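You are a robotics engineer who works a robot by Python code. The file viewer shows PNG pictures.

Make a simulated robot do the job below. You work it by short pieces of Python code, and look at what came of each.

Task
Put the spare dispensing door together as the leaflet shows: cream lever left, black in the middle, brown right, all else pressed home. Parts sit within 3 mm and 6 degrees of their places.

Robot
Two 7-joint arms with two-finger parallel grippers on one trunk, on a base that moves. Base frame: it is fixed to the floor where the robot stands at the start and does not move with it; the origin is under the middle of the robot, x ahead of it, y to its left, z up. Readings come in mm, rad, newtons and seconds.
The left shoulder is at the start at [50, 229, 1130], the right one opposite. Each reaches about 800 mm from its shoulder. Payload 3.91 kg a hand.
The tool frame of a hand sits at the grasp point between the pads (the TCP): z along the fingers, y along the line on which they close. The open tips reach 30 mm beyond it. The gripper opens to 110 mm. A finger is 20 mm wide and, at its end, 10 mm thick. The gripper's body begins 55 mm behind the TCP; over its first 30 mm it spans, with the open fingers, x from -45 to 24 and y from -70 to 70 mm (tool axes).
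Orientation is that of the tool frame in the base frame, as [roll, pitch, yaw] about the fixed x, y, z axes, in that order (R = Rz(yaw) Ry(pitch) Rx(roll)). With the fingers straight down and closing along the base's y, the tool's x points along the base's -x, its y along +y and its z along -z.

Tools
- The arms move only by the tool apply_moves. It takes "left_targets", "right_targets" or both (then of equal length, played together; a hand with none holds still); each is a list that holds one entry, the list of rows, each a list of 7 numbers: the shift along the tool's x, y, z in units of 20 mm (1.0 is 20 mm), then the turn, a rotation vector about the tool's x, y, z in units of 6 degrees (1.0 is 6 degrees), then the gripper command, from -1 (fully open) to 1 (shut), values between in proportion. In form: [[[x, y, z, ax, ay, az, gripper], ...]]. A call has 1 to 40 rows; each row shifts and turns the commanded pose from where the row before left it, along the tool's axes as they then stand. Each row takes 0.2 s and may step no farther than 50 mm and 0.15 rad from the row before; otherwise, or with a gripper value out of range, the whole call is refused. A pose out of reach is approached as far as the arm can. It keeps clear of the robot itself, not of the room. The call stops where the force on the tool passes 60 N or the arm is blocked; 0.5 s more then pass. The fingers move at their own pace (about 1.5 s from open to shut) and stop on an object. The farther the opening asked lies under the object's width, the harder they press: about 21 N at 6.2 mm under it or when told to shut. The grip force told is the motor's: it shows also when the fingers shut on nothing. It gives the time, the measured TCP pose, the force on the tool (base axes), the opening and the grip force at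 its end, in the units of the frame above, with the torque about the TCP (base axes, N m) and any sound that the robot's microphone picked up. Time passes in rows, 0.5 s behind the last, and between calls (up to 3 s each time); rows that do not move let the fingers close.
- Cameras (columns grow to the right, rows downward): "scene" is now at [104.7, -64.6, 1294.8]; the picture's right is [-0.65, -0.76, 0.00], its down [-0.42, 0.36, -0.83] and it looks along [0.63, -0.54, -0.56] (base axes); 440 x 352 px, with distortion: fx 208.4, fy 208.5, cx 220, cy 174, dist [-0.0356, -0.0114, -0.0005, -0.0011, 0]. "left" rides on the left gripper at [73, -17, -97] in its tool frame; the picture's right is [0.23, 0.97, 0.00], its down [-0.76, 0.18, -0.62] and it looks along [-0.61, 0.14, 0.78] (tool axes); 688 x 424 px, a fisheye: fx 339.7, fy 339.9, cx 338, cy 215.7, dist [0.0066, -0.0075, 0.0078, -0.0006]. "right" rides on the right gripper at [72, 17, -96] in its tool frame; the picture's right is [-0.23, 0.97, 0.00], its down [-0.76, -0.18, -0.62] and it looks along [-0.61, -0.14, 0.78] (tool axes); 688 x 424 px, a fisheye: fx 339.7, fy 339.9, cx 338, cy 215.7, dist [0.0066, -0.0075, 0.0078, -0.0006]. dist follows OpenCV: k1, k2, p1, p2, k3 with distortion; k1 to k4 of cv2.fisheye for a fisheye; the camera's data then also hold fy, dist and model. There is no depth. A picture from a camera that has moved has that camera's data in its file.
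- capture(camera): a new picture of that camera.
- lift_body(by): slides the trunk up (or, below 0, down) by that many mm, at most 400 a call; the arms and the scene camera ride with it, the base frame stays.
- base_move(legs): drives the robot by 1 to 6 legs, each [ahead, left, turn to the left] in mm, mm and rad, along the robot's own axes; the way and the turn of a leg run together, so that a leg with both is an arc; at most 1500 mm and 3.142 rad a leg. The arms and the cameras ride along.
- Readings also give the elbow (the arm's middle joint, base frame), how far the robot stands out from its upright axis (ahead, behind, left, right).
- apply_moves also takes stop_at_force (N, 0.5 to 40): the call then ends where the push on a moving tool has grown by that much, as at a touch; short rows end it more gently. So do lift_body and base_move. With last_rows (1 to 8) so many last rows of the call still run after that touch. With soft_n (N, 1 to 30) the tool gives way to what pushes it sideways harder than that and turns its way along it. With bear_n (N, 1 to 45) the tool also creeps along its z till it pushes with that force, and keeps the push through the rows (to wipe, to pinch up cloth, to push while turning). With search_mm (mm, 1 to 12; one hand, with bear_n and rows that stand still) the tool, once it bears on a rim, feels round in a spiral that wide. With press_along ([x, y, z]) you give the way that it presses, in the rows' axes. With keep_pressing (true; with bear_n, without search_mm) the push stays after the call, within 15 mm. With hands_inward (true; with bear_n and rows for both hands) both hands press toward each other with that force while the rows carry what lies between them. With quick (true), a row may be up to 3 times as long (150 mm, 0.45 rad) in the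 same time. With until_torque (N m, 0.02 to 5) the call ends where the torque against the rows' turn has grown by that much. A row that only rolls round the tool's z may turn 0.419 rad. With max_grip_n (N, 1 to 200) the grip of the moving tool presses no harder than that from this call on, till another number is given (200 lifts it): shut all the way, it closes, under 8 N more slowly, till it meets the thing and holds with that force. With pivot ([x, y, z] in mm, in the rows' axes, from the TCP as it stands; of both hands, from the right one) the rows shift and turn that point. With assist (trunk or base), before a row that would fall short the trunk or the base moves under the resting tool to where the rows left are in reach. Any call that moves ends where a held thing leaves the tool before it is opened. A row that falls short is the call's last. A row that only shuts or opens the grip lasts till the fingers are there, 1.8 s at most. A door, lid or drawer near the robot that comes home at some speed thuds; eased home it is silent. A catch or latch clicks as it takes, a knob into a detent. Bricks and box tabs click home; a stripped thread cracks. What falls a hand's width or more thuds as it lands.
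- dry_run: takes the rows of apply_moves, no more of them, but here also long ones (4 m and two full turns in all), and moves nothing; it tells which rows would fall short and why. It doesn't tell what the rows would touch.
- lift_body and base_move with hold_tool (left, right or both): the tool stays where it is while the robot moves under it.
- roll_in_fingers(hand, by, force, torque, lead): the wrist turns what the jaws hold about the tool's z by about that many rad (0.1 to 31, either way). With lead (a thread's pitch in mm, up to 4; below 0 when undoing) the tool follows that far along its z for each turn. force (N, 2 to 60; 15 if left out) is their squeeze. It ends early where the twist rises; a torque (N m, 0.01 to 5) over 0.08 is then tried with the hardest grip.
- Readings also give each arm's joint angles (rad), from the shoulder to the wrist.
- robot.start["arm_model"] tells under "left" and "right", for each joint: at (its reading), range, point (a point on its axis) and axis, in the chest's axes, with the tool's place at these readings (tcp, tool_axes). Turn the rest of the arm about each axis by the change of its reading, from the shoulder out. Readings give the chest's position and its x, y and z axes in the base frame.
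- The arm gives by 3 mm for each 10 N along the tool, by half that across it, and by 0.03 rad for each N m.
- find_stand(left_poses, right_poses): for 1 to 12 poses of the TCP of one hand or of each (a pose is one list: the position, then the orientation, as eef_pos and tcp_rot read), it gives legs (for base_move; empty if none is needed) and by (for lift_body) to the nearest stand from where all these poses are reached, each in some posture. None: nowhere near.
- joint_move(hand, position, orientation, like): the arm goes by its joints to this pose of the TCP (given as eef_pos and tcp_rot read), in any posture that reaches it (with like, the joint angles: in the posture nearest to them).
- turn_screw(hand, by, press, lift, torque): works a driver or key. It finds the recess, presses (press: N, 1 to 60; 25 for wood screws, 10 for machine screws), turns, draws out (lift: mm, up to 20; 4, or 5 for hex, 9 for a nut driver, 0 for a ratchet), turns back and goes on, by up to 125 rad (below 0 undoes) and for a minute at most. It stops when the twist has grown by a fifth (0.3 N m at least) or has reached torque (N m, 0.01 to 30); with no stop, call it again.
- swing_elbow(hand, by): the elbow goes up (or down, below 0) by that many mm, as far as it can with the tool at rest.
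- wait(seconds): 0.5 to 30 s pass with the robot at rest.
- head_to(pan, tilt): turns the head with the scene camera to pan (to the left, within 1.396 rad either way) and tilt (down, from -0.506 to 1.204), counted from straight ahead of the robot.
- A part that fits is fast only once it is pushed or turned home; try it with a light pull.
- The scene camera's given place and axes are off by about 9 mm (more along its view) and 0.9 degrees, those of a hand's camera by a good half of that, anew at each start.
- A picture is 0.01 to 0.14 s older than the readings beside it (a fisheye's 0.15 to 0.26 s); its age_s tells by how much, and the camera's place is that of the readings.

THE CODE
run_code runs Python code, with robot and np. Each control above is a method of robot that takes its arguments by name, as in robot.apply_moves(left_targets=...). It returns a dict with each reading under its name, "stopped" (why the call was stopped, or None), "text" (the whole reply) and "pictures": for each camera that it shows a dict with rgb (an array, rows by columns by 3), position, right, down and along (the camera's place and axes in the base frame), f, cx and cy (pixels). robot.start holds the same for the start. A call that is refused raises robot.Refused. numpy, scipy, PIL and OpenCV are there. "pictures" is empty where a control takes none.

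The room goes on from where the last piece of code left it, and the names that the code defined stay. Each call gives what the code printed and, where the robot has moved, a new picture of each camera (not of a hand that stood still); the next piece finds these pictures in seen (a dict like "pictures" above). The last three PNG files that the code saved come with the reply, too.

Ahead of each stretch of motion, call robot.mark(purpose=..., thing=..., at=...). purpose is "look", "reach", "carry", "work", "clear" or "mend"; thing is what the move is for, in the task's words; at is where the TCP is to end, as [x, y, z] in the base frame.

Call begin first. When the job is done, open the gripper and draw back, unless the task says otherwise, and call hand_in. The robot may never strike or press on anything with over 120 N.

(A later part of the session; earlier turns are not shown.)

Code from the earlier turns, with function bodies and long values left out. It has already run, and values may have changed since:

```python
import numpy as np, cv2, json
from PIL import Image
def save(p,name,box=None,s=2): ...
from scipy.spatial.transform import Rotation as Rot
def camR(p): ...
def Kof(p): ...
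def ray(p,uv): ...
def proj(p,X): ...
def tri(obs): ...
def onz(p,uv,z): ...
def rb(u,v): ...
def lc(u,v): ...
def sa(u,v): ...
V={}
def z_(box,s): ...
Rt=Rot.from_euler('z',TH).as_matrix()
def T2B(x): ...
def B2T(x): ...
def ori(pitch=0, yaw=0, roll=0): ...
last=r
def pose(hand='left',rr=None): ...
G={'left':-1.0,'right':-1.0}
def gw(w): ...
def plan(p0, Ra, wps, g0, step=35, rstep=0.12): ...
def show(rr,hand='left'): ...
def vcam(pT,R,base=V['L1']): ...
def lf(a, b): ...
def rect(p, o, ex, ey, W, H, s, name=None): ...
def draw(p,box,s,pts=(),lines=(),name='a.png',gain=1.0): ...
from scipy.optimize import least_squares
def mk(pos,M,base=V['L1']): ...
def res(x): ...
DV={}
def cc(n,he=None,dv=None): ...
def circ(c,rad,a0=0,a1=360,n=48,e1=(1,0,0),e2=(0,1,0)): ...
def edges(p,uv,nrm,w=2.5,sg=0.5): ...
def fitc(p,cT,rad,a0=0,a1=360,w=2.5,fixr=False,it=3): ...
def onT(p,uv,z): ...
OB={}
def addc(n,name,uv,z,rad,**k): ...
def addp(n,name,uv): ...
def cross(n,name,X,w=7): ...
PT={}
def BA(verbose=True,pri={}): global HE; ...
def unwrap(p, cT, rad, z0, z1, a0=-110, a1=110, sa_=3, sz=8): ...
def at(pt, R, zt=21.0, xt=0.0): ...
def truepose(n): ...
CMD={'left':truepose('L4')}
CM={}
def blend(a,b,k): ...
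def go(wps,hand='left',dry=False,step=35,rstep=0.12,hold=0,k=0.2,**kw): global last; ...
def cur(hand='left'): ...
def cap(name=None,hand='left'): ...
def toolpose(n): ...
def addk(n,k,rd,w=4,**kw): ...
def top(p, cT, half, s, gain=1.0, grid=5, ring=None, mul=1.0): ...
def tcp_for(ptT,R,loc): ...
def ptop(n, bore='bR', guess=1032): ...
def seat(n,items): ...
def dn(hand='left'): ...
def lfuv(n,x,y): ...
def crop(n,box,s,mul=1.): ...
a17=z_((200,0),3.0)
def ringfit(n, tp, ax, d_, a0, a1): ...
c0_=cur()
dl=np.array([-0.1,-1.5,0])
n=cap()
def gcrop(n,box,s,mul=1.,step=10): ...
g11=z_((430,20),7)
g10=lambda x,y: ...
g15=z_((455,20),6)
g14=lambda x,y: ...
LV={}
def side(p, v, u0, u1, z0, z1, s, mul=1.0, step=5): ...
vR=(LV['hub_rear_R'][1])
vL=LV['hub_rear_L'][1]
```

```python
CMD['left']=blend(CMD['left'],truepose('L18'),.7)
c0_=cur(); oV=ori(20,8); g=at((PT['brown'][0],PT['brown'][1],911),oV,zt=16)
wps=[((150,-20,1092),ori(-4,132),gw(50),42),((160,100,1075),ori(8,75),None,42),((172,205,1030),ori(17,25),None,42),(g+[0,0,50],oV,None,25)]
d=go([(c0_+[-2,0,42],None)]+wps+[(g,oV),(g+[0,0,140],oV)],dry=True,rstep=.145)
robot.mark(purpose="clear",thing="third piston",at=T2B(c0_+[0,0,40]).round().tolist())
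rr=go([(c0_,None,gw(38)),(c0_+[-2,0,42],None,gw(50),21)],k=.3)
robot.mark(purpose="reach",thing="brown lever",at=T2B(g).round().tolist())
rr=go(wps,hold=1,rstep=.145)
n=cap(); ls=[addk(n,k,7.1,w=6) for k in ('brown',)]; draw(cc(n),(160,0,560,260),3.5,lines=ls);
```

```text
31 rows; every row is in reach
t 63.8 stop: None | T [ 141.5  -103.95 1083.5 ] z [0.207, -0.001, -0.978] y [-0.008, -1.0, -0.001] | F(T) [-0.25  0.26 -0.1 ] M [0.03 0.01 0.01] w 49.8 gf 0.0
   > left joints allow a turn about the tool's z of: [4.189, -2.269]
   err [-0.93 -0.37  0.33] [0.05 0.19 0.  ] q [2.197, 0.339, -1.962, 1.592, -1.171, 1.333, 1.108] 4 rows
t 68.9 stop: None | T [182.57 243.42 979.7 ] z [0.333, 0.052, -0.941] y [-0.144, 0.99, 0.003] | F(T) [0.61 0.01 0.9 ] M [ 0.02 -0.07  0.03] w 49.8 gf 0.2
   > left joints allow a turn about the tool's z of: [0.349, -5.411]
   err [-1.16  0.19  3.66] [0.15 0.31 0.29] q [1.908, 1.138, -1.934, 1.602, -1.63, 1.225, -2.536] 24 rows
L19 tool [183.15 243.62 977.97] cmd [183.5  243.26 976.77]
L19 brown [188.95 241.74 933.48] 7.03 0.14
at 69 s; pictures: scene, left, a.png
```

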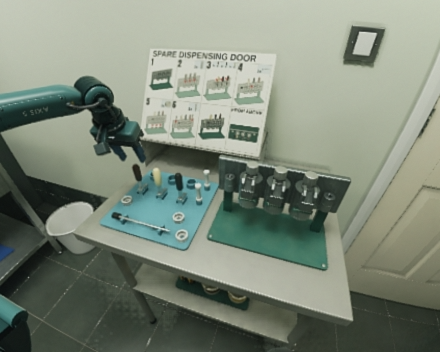

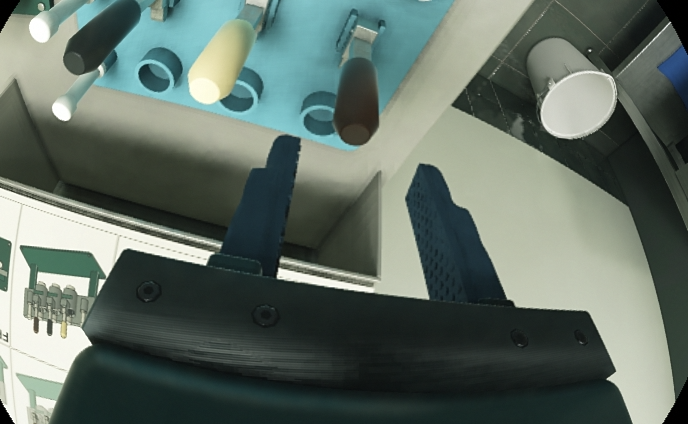

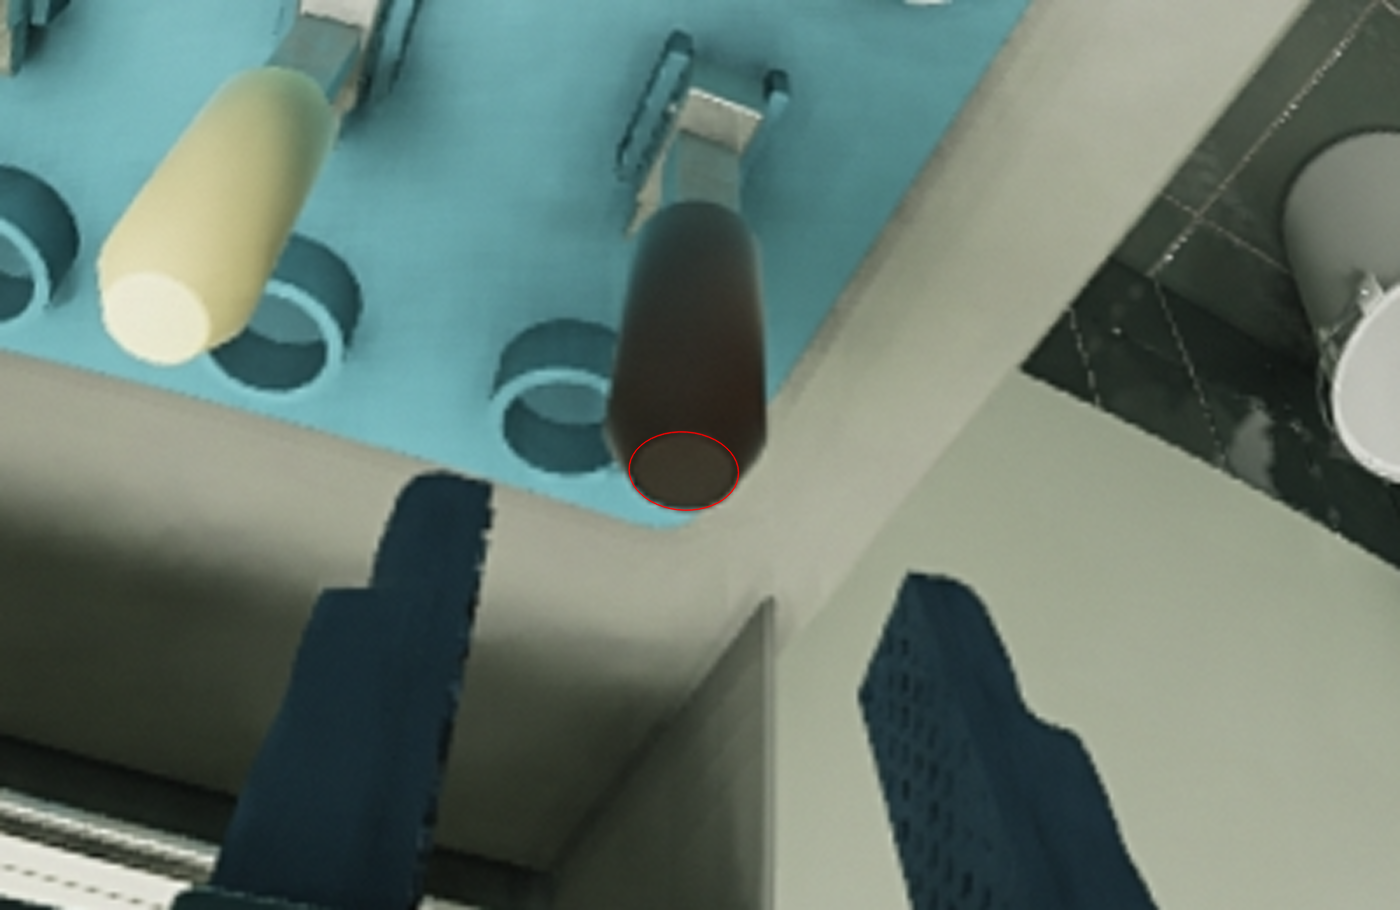

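```python
def go(wps,hand='left',dry=False,step=35,rstep=0.12,hold=0,k=None,**kw):
    global last
    p0,Ra=CMD[hand]
    wps=[(T2B(w[0]) if w[0] is not None else p0,)+tuple(w[1:]) for w in wps]
    rows,p,R,g=plan(p0,Ra,wps,G[hand],step,rstep)
    rows+=[[0,0,0,0,0,0,g]]*hold
    if dry:
        d=robot.dry_run(**{hand+'_targets':[rows]}); print(len(rows),'rows;',d['text']); return d
    rr=robot.apply_moves(**{hand+'_targets':[rows]},**kw); last=rr; G[hand]=g
    show(rr,hand); pm,Rm=pose(hand)
    print('   err',(pm-p)@Rt,np.degrees(Rot.from_matrix(Rm@R.T).as_rotvec()@Rt),'q',rr[hand+'_joint angles'],len(rows),'rows')
    if k is None: k=float(np.clip(np.linalg.norm(p-p0)/400,.15,.7))
    if rr['stopped'] or 'soft_n' in kw: CMD[hand]=(pm,R if Rot.from_matrix(Rm@R.T).magnitude()<.025 else Rm)
    elif 'bear_n' in kw: CMD[hand]=(pm,R)
    elif np.linalg.norm(rr[hand+'_force'])>5: CMD[hand]=(p,R)
    else: CMD[hand]=blend((p,R),(pm,Rm),k)
    return rr
CM.pop('L19',None)
seat('L19',[('brown',7.1,dict(w=5)),('cream',7.2,dict(w=5)),('black',7,dict(w=5)),('plugF',8.9,dict(w=4)),('plugB',8.9,dict(w=4))])
CMD['left']=truepose('L19'); print(cur())
g=at((PT['brown'][0],PT['brown'][1],911),oV,zt=16)
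robot.mark(purpose="reach",thing="brown lever",at=T2B(g).round().tolist())
rr=go([(g,oV,gw(40),17),(g,oV,1.0)])
n=cap(); Image.fromarray(gcrop(n,(290,20,430,240),5,1.3)).save('a.png')
```

```text
L19 brown [189.54 242.54 933.48] 7.13 0.14
L19 cream [189.68 171.96 932.91] 7.36 0.05
L19 black [189.1  101.62 932.96] 7.18 0.05
L19 plugF [196.4   46.89 900.35] 9.11 0.2
L19 plugB [267.94  45.33 899.49] 9.32 0.2
L19 dv [ 0.2   1.62 -0.43  0.01  0.03 -0.09] res [-0.2  0.2  0.7 -0.1 -0.4 -0.2 -0.   0.8  0.  -0.3]
[182.71 245.61 978.73]
t 70.7 stop: None | T [181.49 240.99 923.8 ] z [0.343, 0.045, -0.938] y [-0.138, 0.99, -0.002] | F(T) [ 0.64  0.93 -0.1 ] M [0.1  0.01 0.01] w 21.3 gf 20.9
   > left joints allow a turn about the tool's z of: [0.524, -5.411]
   err [-2.24 -2.24 -2.24] [-0.11 -0.24 -0.06] q [1.796, 1.14, -1.96, 1.616, -1.696, 1.093, -2.492] 5 rows
L20 tool [182.65 241.76 924.86] cmd [183.39 242.89 925.7 ]
at 71 s; pictures: scene, left, a.png
```

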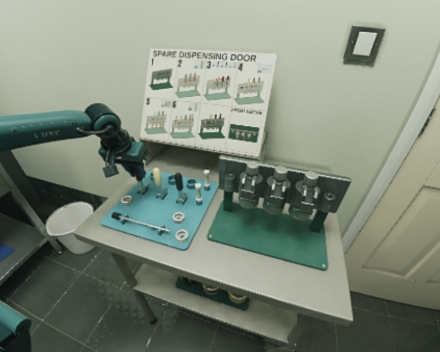

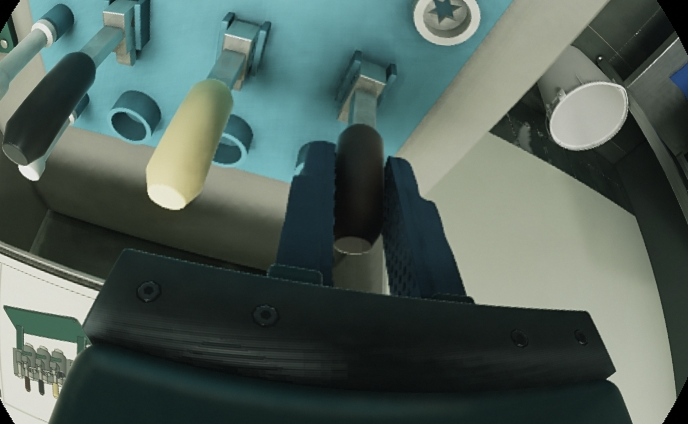

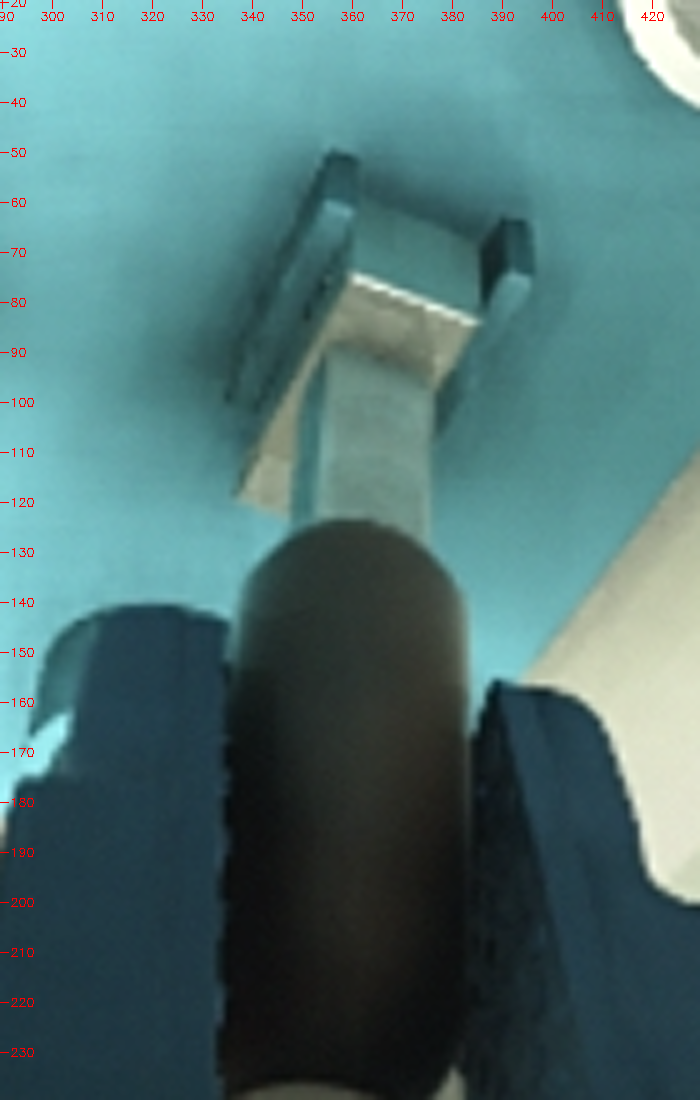

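```python
CM.pop('L20',None)
PT['cap3'][2]=840.4; PT['cap3'][:2]=onT(cc('L1'),OB['cap3']['L1'],840.4)[:2]; print(PT['cap3'])
seat('L20',[('cream',7.2,dict(w=6)),('black',7,dict(w=6)),('plugB',8.9,dict(w=4,a0=-90,a1=90)),('cap3',15.7,dict(w=4,a0=-80,a1=80))])
def box(x0,x1,y0,y1,z0,z1):
    return [np.array([[x0,y0,z],[x1,y0,z],[x1,y1,z],[x0,y1,z],[x0,y0,z]],float) for z in (z0,z1)]+[np.array([[x,y,z0],[x,y,z1]],float) for x in (x0,x1) for y in (y0,y1)]
def lever_model():
    return box(-9.6,16.4,-7,7,-10,10)+box(16.4,29,-5,5,-3,3)+[np.array([[29,-5,3],[32.3,-5,1],[32.3,5,1],[29,5,3]],float)]+[circ((2.7,0,97),7.1),circ((2.7,0,89),10.6)]+[circ((0,y,0),3.4,e2=(0,0,1)) for y in (-7,)]
def place(model,o,yaw=0,R=None):
    R=Rot.from_euler('z',yaw,degrees=True).as_matrix() if R is None else R
    return [T2B(np.array(o)+m@R.T) for m in model]
lm=lever_model()
ims=[]
for n,k,bx in (('L20','brown',(325,40,405,135)),('L11','black',(430,15,525,110)),('L5','brown',(485,0,565,95))):
    ims.append(draw(cc(n),bx,6,lines=place(lm,PT[k]-[2.7,0,97]),name=None,gain=1.2))
im2=[]
for n,k,bx in (('L20','cream',(205,5,285,100)),('L15','cream',(445,85,540,180)),('L19','brown',(325,0,405,95))):
    im2.append(draw(cc(n),bx,6,lines=place(lm,PT[k]-[2.7,0,97]),name=None,gain=1.2))
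Image.fromarray(np.vstack([np.hstack(ims),np.hstack(im2)])).save('a.png')
```

```text
[134.25 261.83 840.4 ]
L20 cream [190.12 172.6  932.91] 7.39 0.07
L20 black [189.55 101.56 932.96] 6.9 0.08
L20 plugB [269.12  44.64 899.49] 8.35 0.2
L20 cap3 [133.28 260.43 840.4 ] 15.58 0.05
L20 dv [ 0.94  0.87 -0.54  0.15 -0.09 -0.31] res [ 0.2 -0.4 -0.9  0.2  0.3 -0.1 -0.   0.4]
at 71 s; pictures: a.png
```

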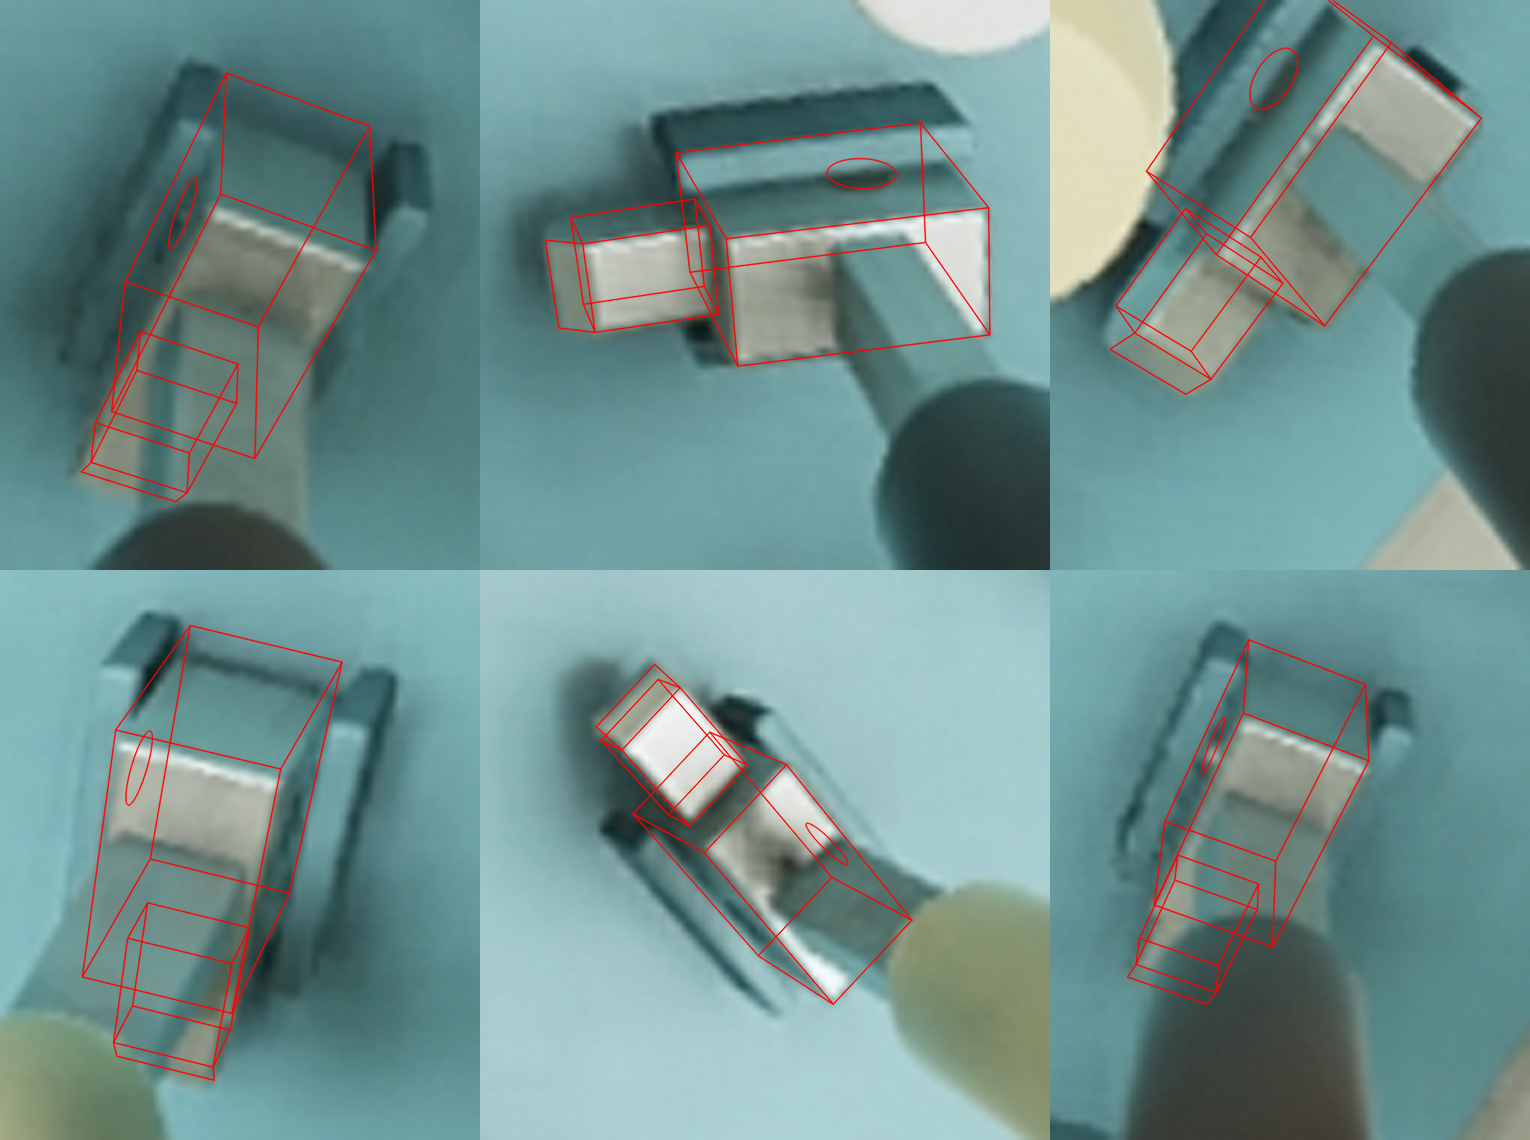

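```python
def fitlever(n,o0,pts,topc=True):
    p=cc(n); c,rd,e=fitc(p,np.array(o0)+[2.7,0,97],7.1,w=5); uvt=proj(p,T2B(c))
    def f(x):
        R=Rot.from_rotvec(np.radians(x[3:6])).as_matrix(); o=x[:3]
        out=[(proj(p,T2B(o+R@np.array(A)))-np.array(uv))/.6 for A,uv in pts]
        out.append((proj(p,T2B(o+R@np.array([2.7,0,97])))-uvt)/.5)
        return np.r_[np.concatenate(out),(o[2]-o0[2])/.3,x[3]/.5,x[4]/.5,x[5]/2]
    s_=least_squares(f,np.r_[o0,0,0,0]); print('lever',s_.x,s_.fun.round(1),rd)
    pt,Rr=truepose(n); R=Rot.from_rotvec(np.radians(s_.x[3:6])).as_matrix()
    return dict(o=Rr.T@(T2B(s_.x[:3])-pt),R=Rr.T@Rt@R),s_.x
Image.fromarray(gcrop('L20',(330,55,400,130),12,1.3,5)).save('b.png')
LH,x=fitlever('L20',PT['brown']-[2.7,0,97.2],[((-9.2,-7,10),(360.0,73.9)),((-9.2,7,10),(385.6,83.8)),((32.3,-5,1),(336.8,119))])
print(LH['o'],np.degrees(Rot.from_matrix(LH['R']@(oV.T@Rt).T).as_rotvec()))
draw(cc('L20'),(320,40,410,265),5,lines=place(lm,x[:3],R=Rot.from_rotvec(np.radians(x[3:])).as_matrix()),gain=1.4);
```

```text
lever [187.78 243.94 836.26   0.95   0.21  -0.65] [-0.3  0.1 -0.3 -0.1 -0.2 -0.1  0.4  0.1 -0.1  1.9  0.4 -0.3] 7.11329688925974
[25.21  1.45 83.67] [-0.73  0.36  0.61]
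at 71 s; pictures: b.png, a.png
```

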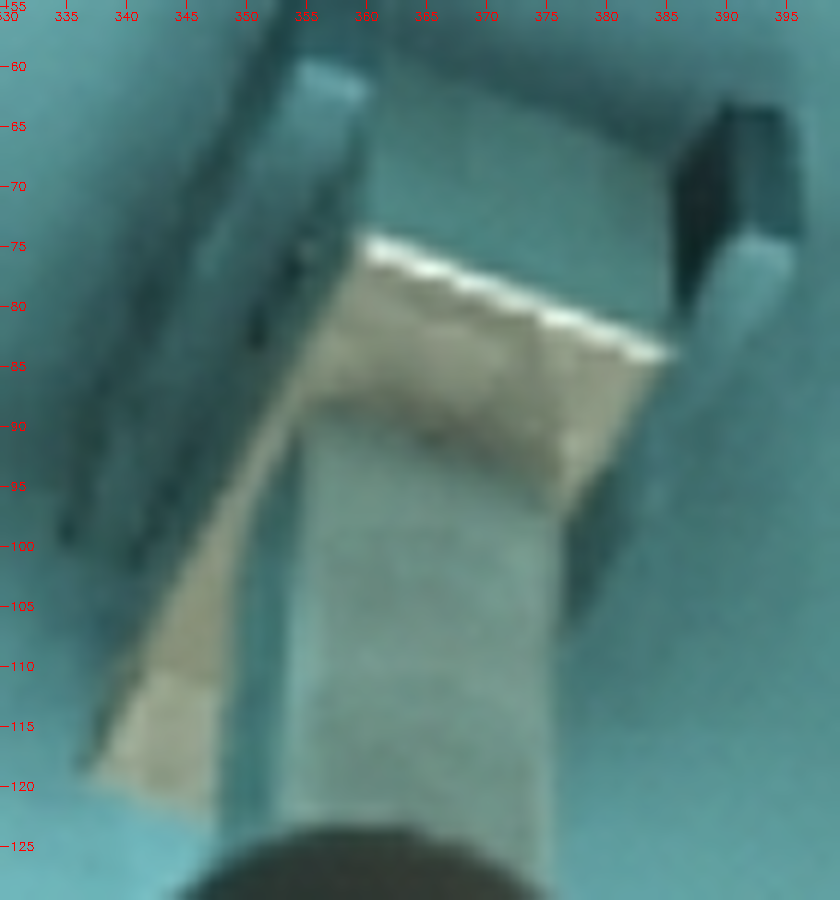

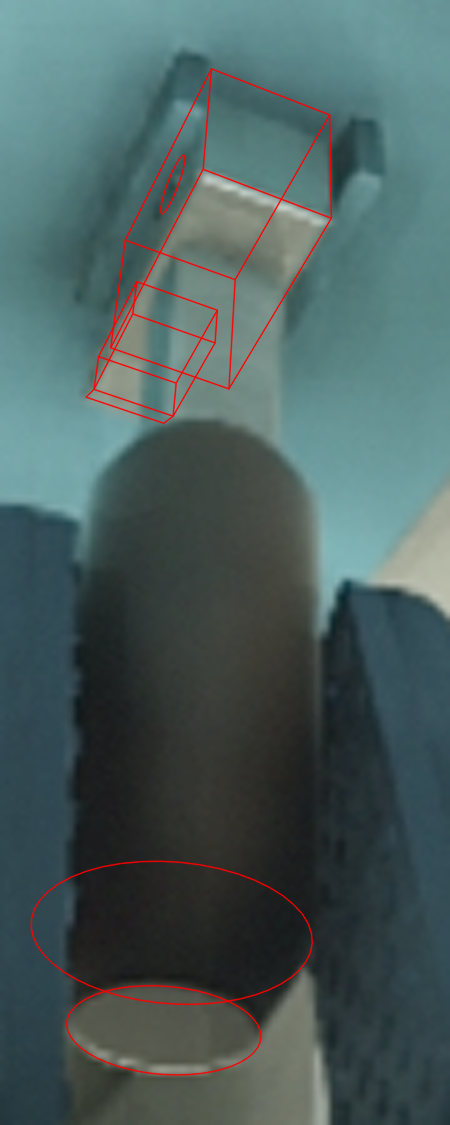

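```python
CMD['left']=blend(CMD['left'],truepose('L20'),.5)
DY=-0.4
def lev_tcp(o,yaw=DY):
    R=Rt@Rot.from_euler('z',yaw,degrees=True).as_matrix()@LH['R'].T
    return np.array(o,float)-Rt.T@R@LH['o'],R
c0_=cur(); h,oH=lev_tcp((70,-222.4,1011))
wps=[(c0_+[0,0,18],None,None,9),((140,228,1000),None,None,32),((80,120,1075),oH,None,42),((52,-40,1102),oH,None,42),(h+[-14,25,3],oH,None,42),(h,oH,None,15)]
go(wps,dry=True)
robot.mark(purpose="carry",thing="brown lever to the right yoke",at=T2B(h).round().tolist())
rr=go(wps,hold=1)
n=cap(); Image.fromarray(gcrop(n,(230,30,560,260),4.4,1.3,20)).save('a.png')
```

```text
19 rows; every row is in reach
t 75.0 stop: None | T [  63.6  -223.83 1097.6 ] z [0.352, 0.03, -0.936] y [-0.14, 0.99, -0.021] | F(T) [-0.4  -0.58 -1.5 ] M [-0.03  0.01  0.01] w 21.3 gf 21.0
   > left joints allow a turn about the tool's z of: [1.571, -4.712]
   err [-1.   -0.58 -0.62] [-0.28 -0.31  0.13] q [2.145, 0.066, -1.688, 1.658, -1.365, 1.478, -1.449] 20 rows
L21 tool [  63.9  -223.88 1097.84] cmd [  63.9  -223.66 1097.79]
at 75 s; pictures: scene, left, a.png
```

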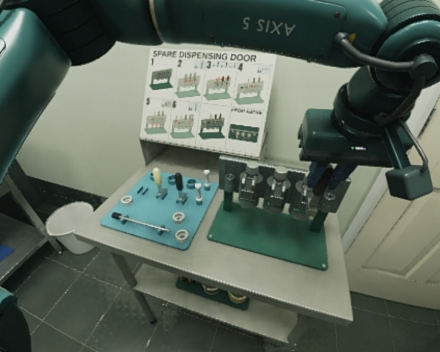

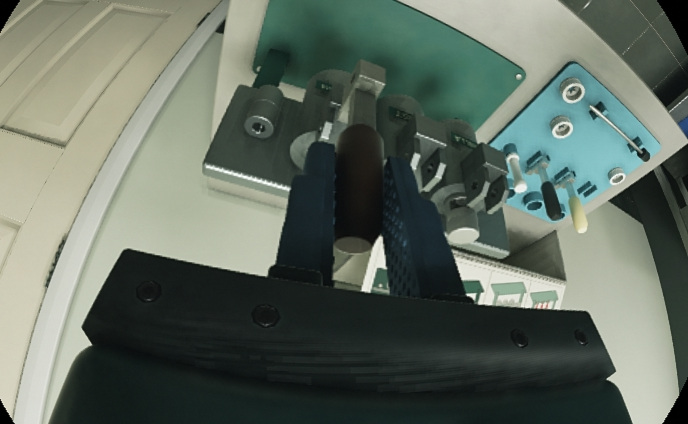

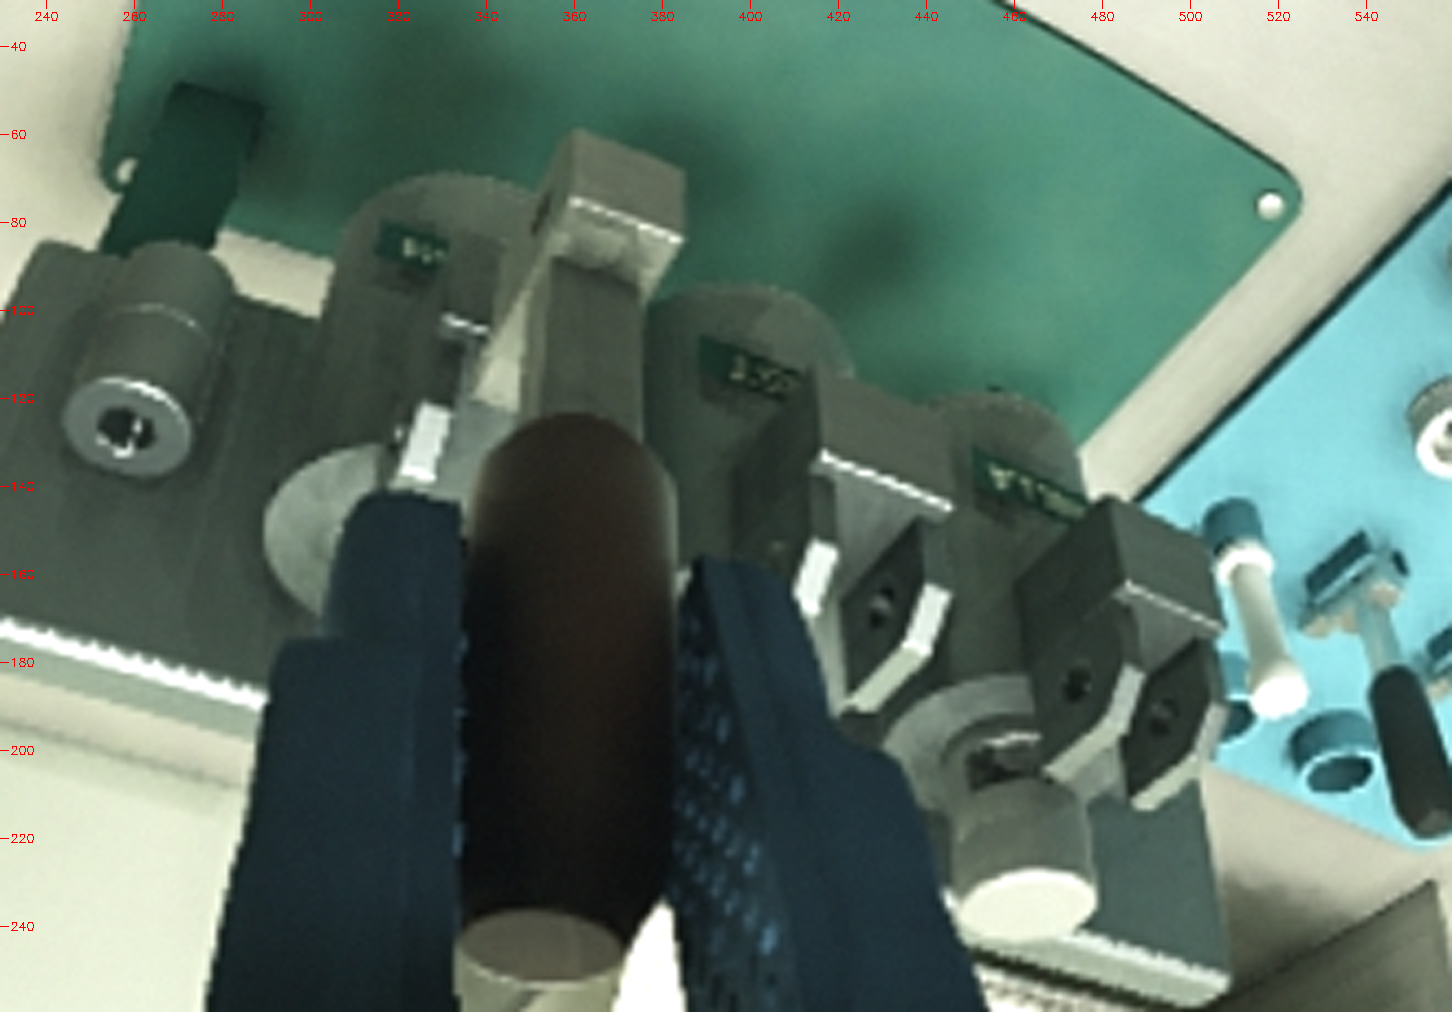

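```python
for k in PT:
    if k[:2] in ('M_','L_','R_') or k in('bM','bL','pM','pR','hL','hR','plc','scrFL','scrBL'): print(k,PT[k],PT[k]-[149.8,-162.6,998.9])
DO=np.array([149.8,-162.6,998.9]); DR=Rot.from_euler('z',-0.42,degrees=True).as_matrix()
def D2T(x): return DO+np.array(x,float)@DR.T
def T2D(x): return (np.array(x,float)-DO)@DR
def yoke(y):
    m=box(-49,-24,y-12,y+12,-22,0)
    for yy in (-12,-8,8,12):
        m.append(np.array([[-22,y+yy,0],[-22,y+yy,22],[-39,y+yy,22],[-46,y+yy,13],[-46,y+yy,0]],float))
        m.append(circ((-34,y+yy,10),3.3,e2=(0,0,1),n=20))
    return m
def door_model():
    m=[]
    for y in (-60,0,60): m+=yoke(y)+[circ((0,y,0),24.9),circ((0,y,34),12.6)]
    for y in (-112,112): m+=[circ((12.8,y,-20),11.5)]
    return m
dm=door_model()
def dl_(m): return [T2B(D2T(a)) for a in m]
draw(cc('L13'),(160,0,570,210),3.8,lines=dl_(dm),name='a.png',gain=1.3)
draw(cc('L7'),(300,10,620,230),4.5,lines=dl_(dm),name='b.png',gain=1.3);
```

```text
scrFL [ 96.01 -22.39 825.69] [ -53.79  140.21 -173.21]
bM [ 150.41 -162.8   998.66] [ 0.61 -0.2  -0.24]
bL [ 150.61 -102.89  999.12] [ 0.81 59.71  0.22]
hL [163.51 -50.83 978.84] [ 13.71 111.77 -20.06]
hR [ 161.86 -275.23  979.7 ] [  12.06 -112.63  -19.2 ]
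M_rl_ro [ 126.57 -175.97 1022.01] [-23.23 -13.37  23.11]
M_rl_ri [ 126.21 -172.54 1022.87] [-23.59  -9.94  23.97]
M_rl_fo [ 110.45 -175.55 1021.66] [-39.35 -12.95  22.76]
M_rl_fi [ 109.95 -172.2  1022.59] [-39.85  -9.6   23.69]
M_ll_ri [ 128.65 -153.47 1019.51] [-21.15   9.13  20.61]
M_ll_ro [ 128.63 -150.06 1019.9 ] [-21.17  12.54  21.  ]
M_ll_fi [ 110.94 -155.25 1020.72] [-38.86   7.35  21.82]
M_ll_fo [ 110.93 -151.67 1020.85] [-38.87  10.93  21.95]
M_holeRo [ 116.12 -175.36 1009.77] [-33.68 -12.76  10.87]
M_holeLi [ 115.59 -155.7  1009.59] [-34.21   6.9   10.69]
L_holeRo [ 116.25 -115.2  1009.41] [-33.55  47.4   10.51]
M_blk_tr [ 100.81 -174.44  998.49] [-48.99 -11.84  -0.41]
M_blk_tl [ 100.79 -151.35  999.44] [-49.01  11.25   0.54]
M_blk_br [ 100.79 -174.02  976.71] [-49.01 -11.42 -22.19]
plc [ 177.28 -305.61 1016.05] [  27.48 -143.01   17.15]
pR [ 148.93 -223.01 1033.49] [ -0.87 -60.41  34.59]
L_holeLi [ 116.48  -95.07 1009.36] [-33.32  67.53  10.46]
R_holeRi [ 115.49 -230.49 1009.97] [-34.31 -67.89  11.07]
pM [ 149.48 -162.84 1033.1 ] [-0.32 -0.24 34.2 ]
scrBL [226.   -23.4  826.02] [  76.2   139.2  -172.88]
at 75 s; pictures: a.png, b.png
```

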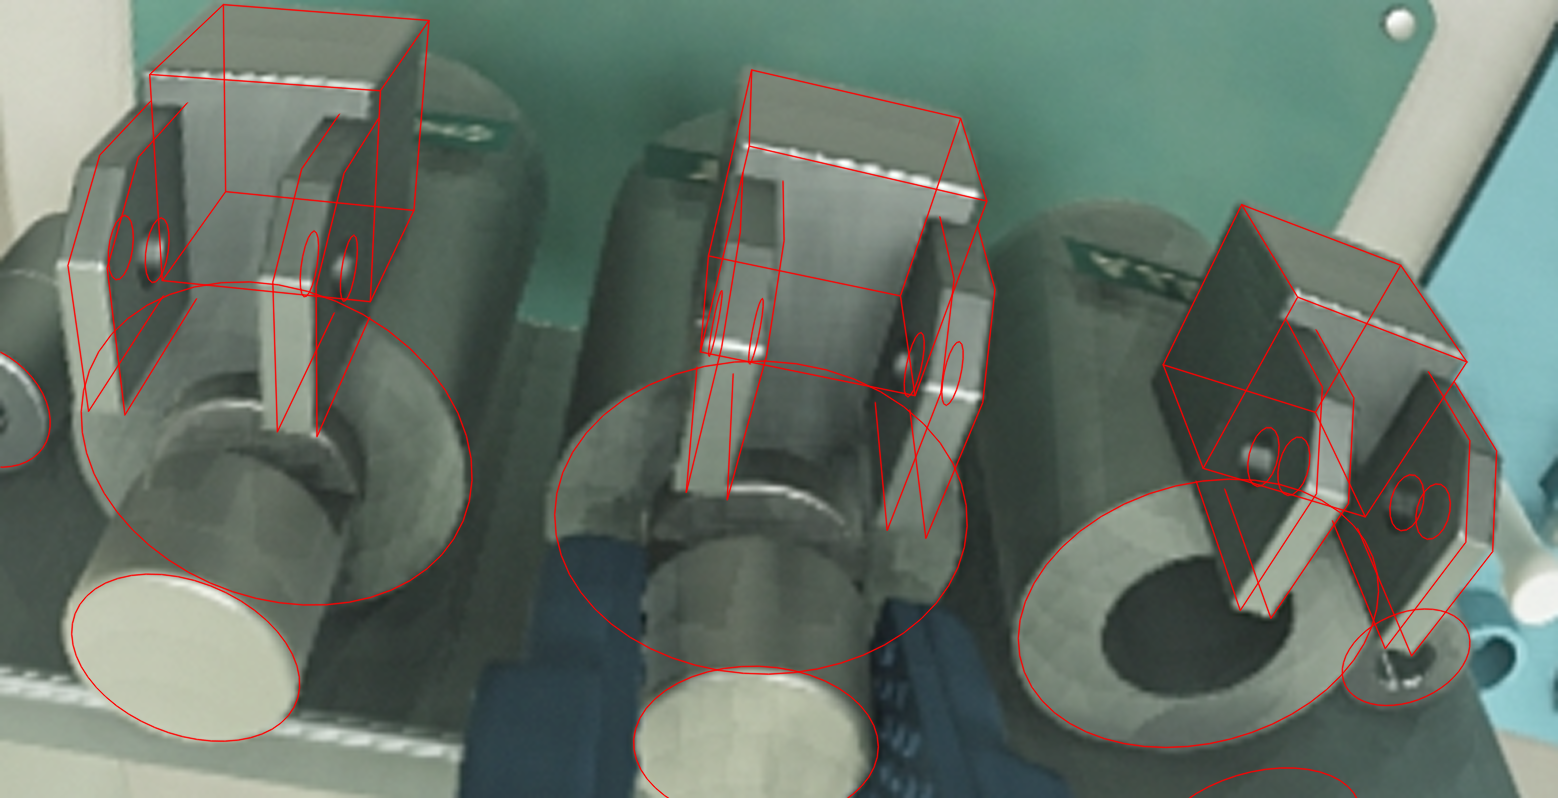

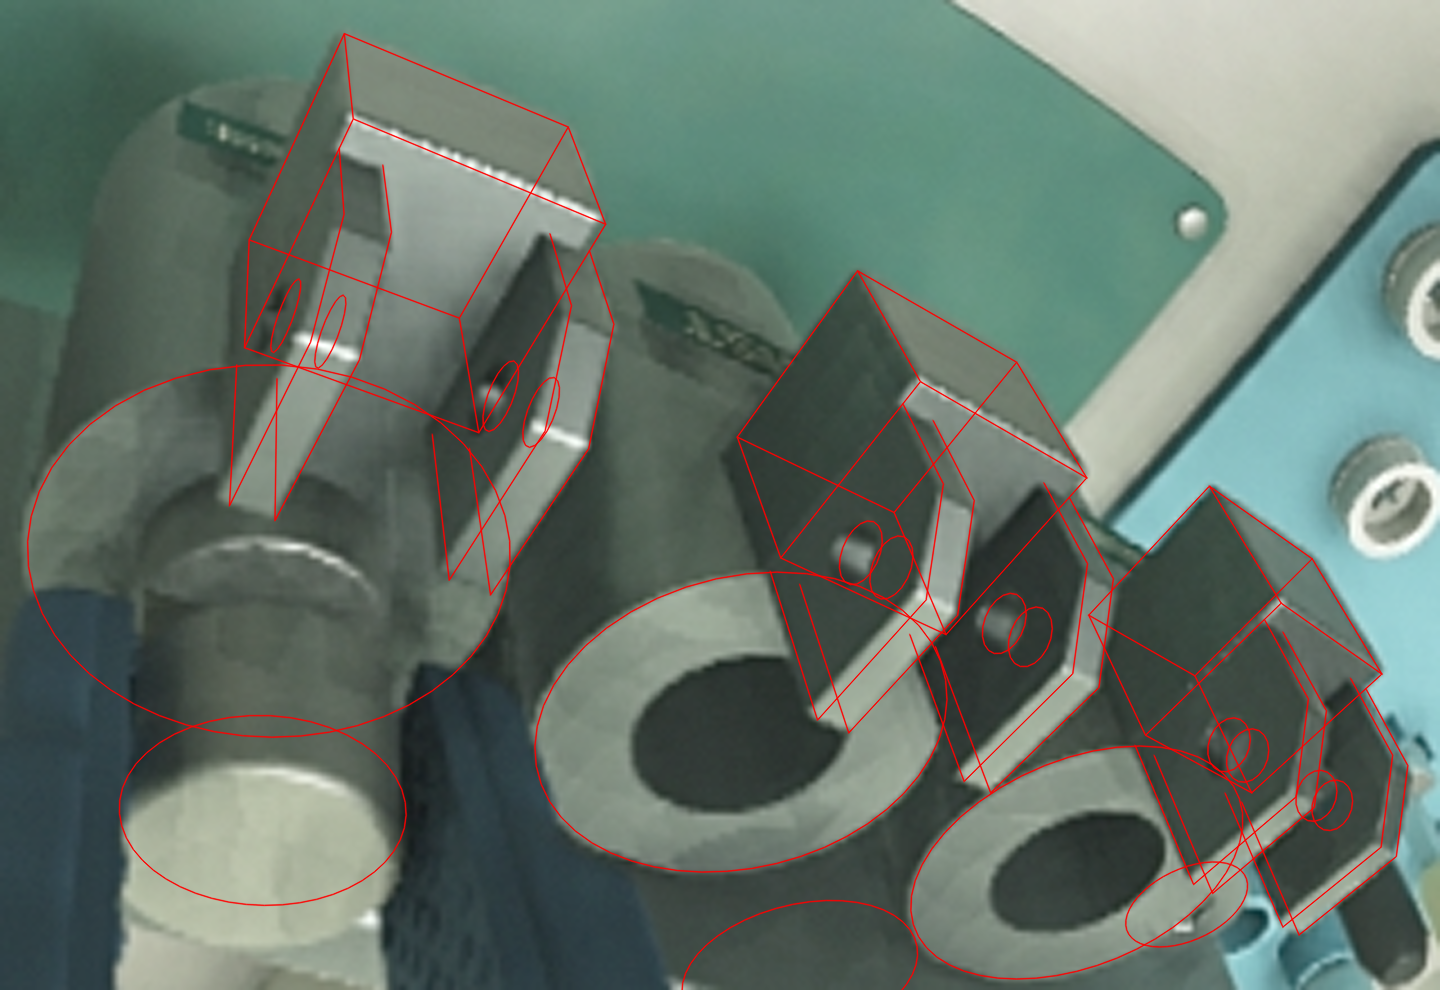

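```python
LG=7.7
def yoke(y):
    m=box(-49,-22,y-12,y+12,-22,0)[:2]
    for yy in (-12,-LG,LG,12):
        m.append(np.array([[-22,y+yy,0],[-22,y+yy,22],[-39,y+yy,22],[-46,y+yy,13],[-46,y+yy,0]],float))
        m.append(circ((-34,y+yy,10),3.3,e2=(0,0,1),n=20))
    return m
dm=door_model()
def seg(a,b,n=10,t0=.1,t1=.9):
    t=np.linspace(t0,t1,n)[:,None]; return np.array(a,float)*(1-t)+np.array(b,float)*t
def efit(n,curves,xf,x0,sig,camf=None,w=3.0,it=4,extra=None):
    # curves: list of Nx3 model points; xf(x,pts)->base pts; camf(x)->camera
    x=np.array(x0,float); sig=np.array(sig,float)
    cam=camf or (lambda x,c_=cc(n):c_)
    for i in range(it):
        E=[];N=[];W=[]
        for cv in curves:
            uv=proj(cam(x),xf(x,cv)); tg=np.gradient(uv,axis=0); nr=np.stack([tg[:,1],-tg[:,0]],1); nr/=np.linalg.norm(nr,axis=1)[:,None]
            e,m=edges(V[n],uv,nr,max(1.3,w*.7**i)); E.append(e);N.append(nr);W.append(np.clip(m/15,0,1)*np.sqrt(min(1,8/len(cv))))
        E_,N_,W_=np.vstack(E),np.vstack(N),np.concatenate(W); A=np.vstack(curves)
        f=lambda y:np.r_[W_*((proj(cam(y),xf(y,A))-E_)*N_).sum(1)/.5,(y-np.array(x0))/sig,extra(y) if extra else []]
        s_=least_squares(f,x,loss='soft_l1',f_scale=1); x=s_.x
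    rs=((proj(cam(x),xf(x,A))-E_)*N_).sum(1); k=0; o=[]
    for cv in curves: o.append(round(float(np.median(rs[k:k+len(cv)])),1)); k+=len(cv)
    print(n,'efit',x,'res',o); return x
def doorfit(n,curves,w=3.,sig=(1.5,1.5,1.5,.15,.15,.15)):
    DV[n]=efit(n,curves,lambda x,A:T2B(D2T(A)),np.zeros(6),sig,camf=lambda x:cc(n,dv=x),w=w)
def Y(y,name):
    s_={'blkbot':((-49,-12,-22),(-49,12,-22)),'blkR':((-49,-12,-22),(-49,-12,0)),'blkL':((-49,12,-22),(-49,12,0)),
        'RoTop':((-22,-12,22),(-39,-12,22)),'RiTop':((-22,-LG,22),(-39,-LG,22)),'LiTop':((-22,LG,22),(-39,LG,22)),'LoTop':((-22,12,22),(-39,12,22)),
        'RoSl':((-46,-12,13),(-39,-12,22)),'RiSl':((-46,-LG,13),(-39,-LG,22)),'LiSl':((-46,LG,13),(-39,LG,22)),'LoSl':((-46,12,13),(-39,12,22)),
        'RiFr':((-46,-LG,0),(-46,-LG,13)),'LiBase':((-46,LG,0),(-28,LG,0)),'RiBase':((-46,-LG,0),(-28,-LG,0)),'blkRbot':((-49,-12,-22),(-24,-12,-22)),'blkLbot':((-49,12,-22),(-24,12,-22))}[name]
    return seg(*s_)+[0,y,0]
CM.pop('L21',None)
cv=[Y(-60,'RoSl'),Y(-60,'RiSl'),Y(0,'RoSl'),Y(0,'RiSl'),Y(0,'LiSl'),Y(0,'LoSl'),Y(0,'LiTop'),Y(0,'LoTop'),Y(0,'LiBase'),Y(60,'RoSl'),Y(60,'RoTop'),Y(60,'LiTop'),Y(60,'blkbot'),Y(60,'blkRbot'),
    circ((0,-60,0),24.9,215,310,16),circ((12.8,-112,-20),11.5,-100,100,16),circ((0,60,34),12.6,0,360,24),circ((0,60,0),24.9,215,270,10)]
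doorfit('L21',cv)
def levxf(o0,R0_):
    return lambda x,A:T2B(o0+x[:3]+A@(Rot.from_rotvec(np.radians(x[3:6])).as_matrix()@R0_).T)
def levpose(n):
    pt,Rr=truepose(n); return B2T(pt+Rr@LH['o']),Rt.T@Rr@LH['R']
o,R=levpose('L21'); print(T2D(o),np.degrees(Rot.from_matrix(DR.T@R).as_rotvec()))
a=draw(cc('L21'),(300,50,400,150),7.5,lines=dl_(dm)+place(lm,o,R=R),name=None,gain=1.5)
b=draw(cc('L21'),(300,50,400,150),7.5,name=None,gain=1.5)
Image.fromarray(np.hstack([a,b])).save('a.png')
draw(cc('L21'),(230,50,520,250),5,lines=dl_(dm),name='b.png',gain=1.4);
```

```text
L21 efit [-0.02  0.37 -0.69  0.15  0.19 -0.05] res [0.2, 0.1, 0.2, -0.2, -0.1, -0.7, -0.6, 0.5, -0.3, 0.2, -1.0, -0.6, -0.0, -0.6, 0.1, 0.1, 0.4, -0.3]
[-80.09 -61.1   11.07] [-0.15 -0.03  0.17]
at 75 s; pictures: a.png, b.png
```

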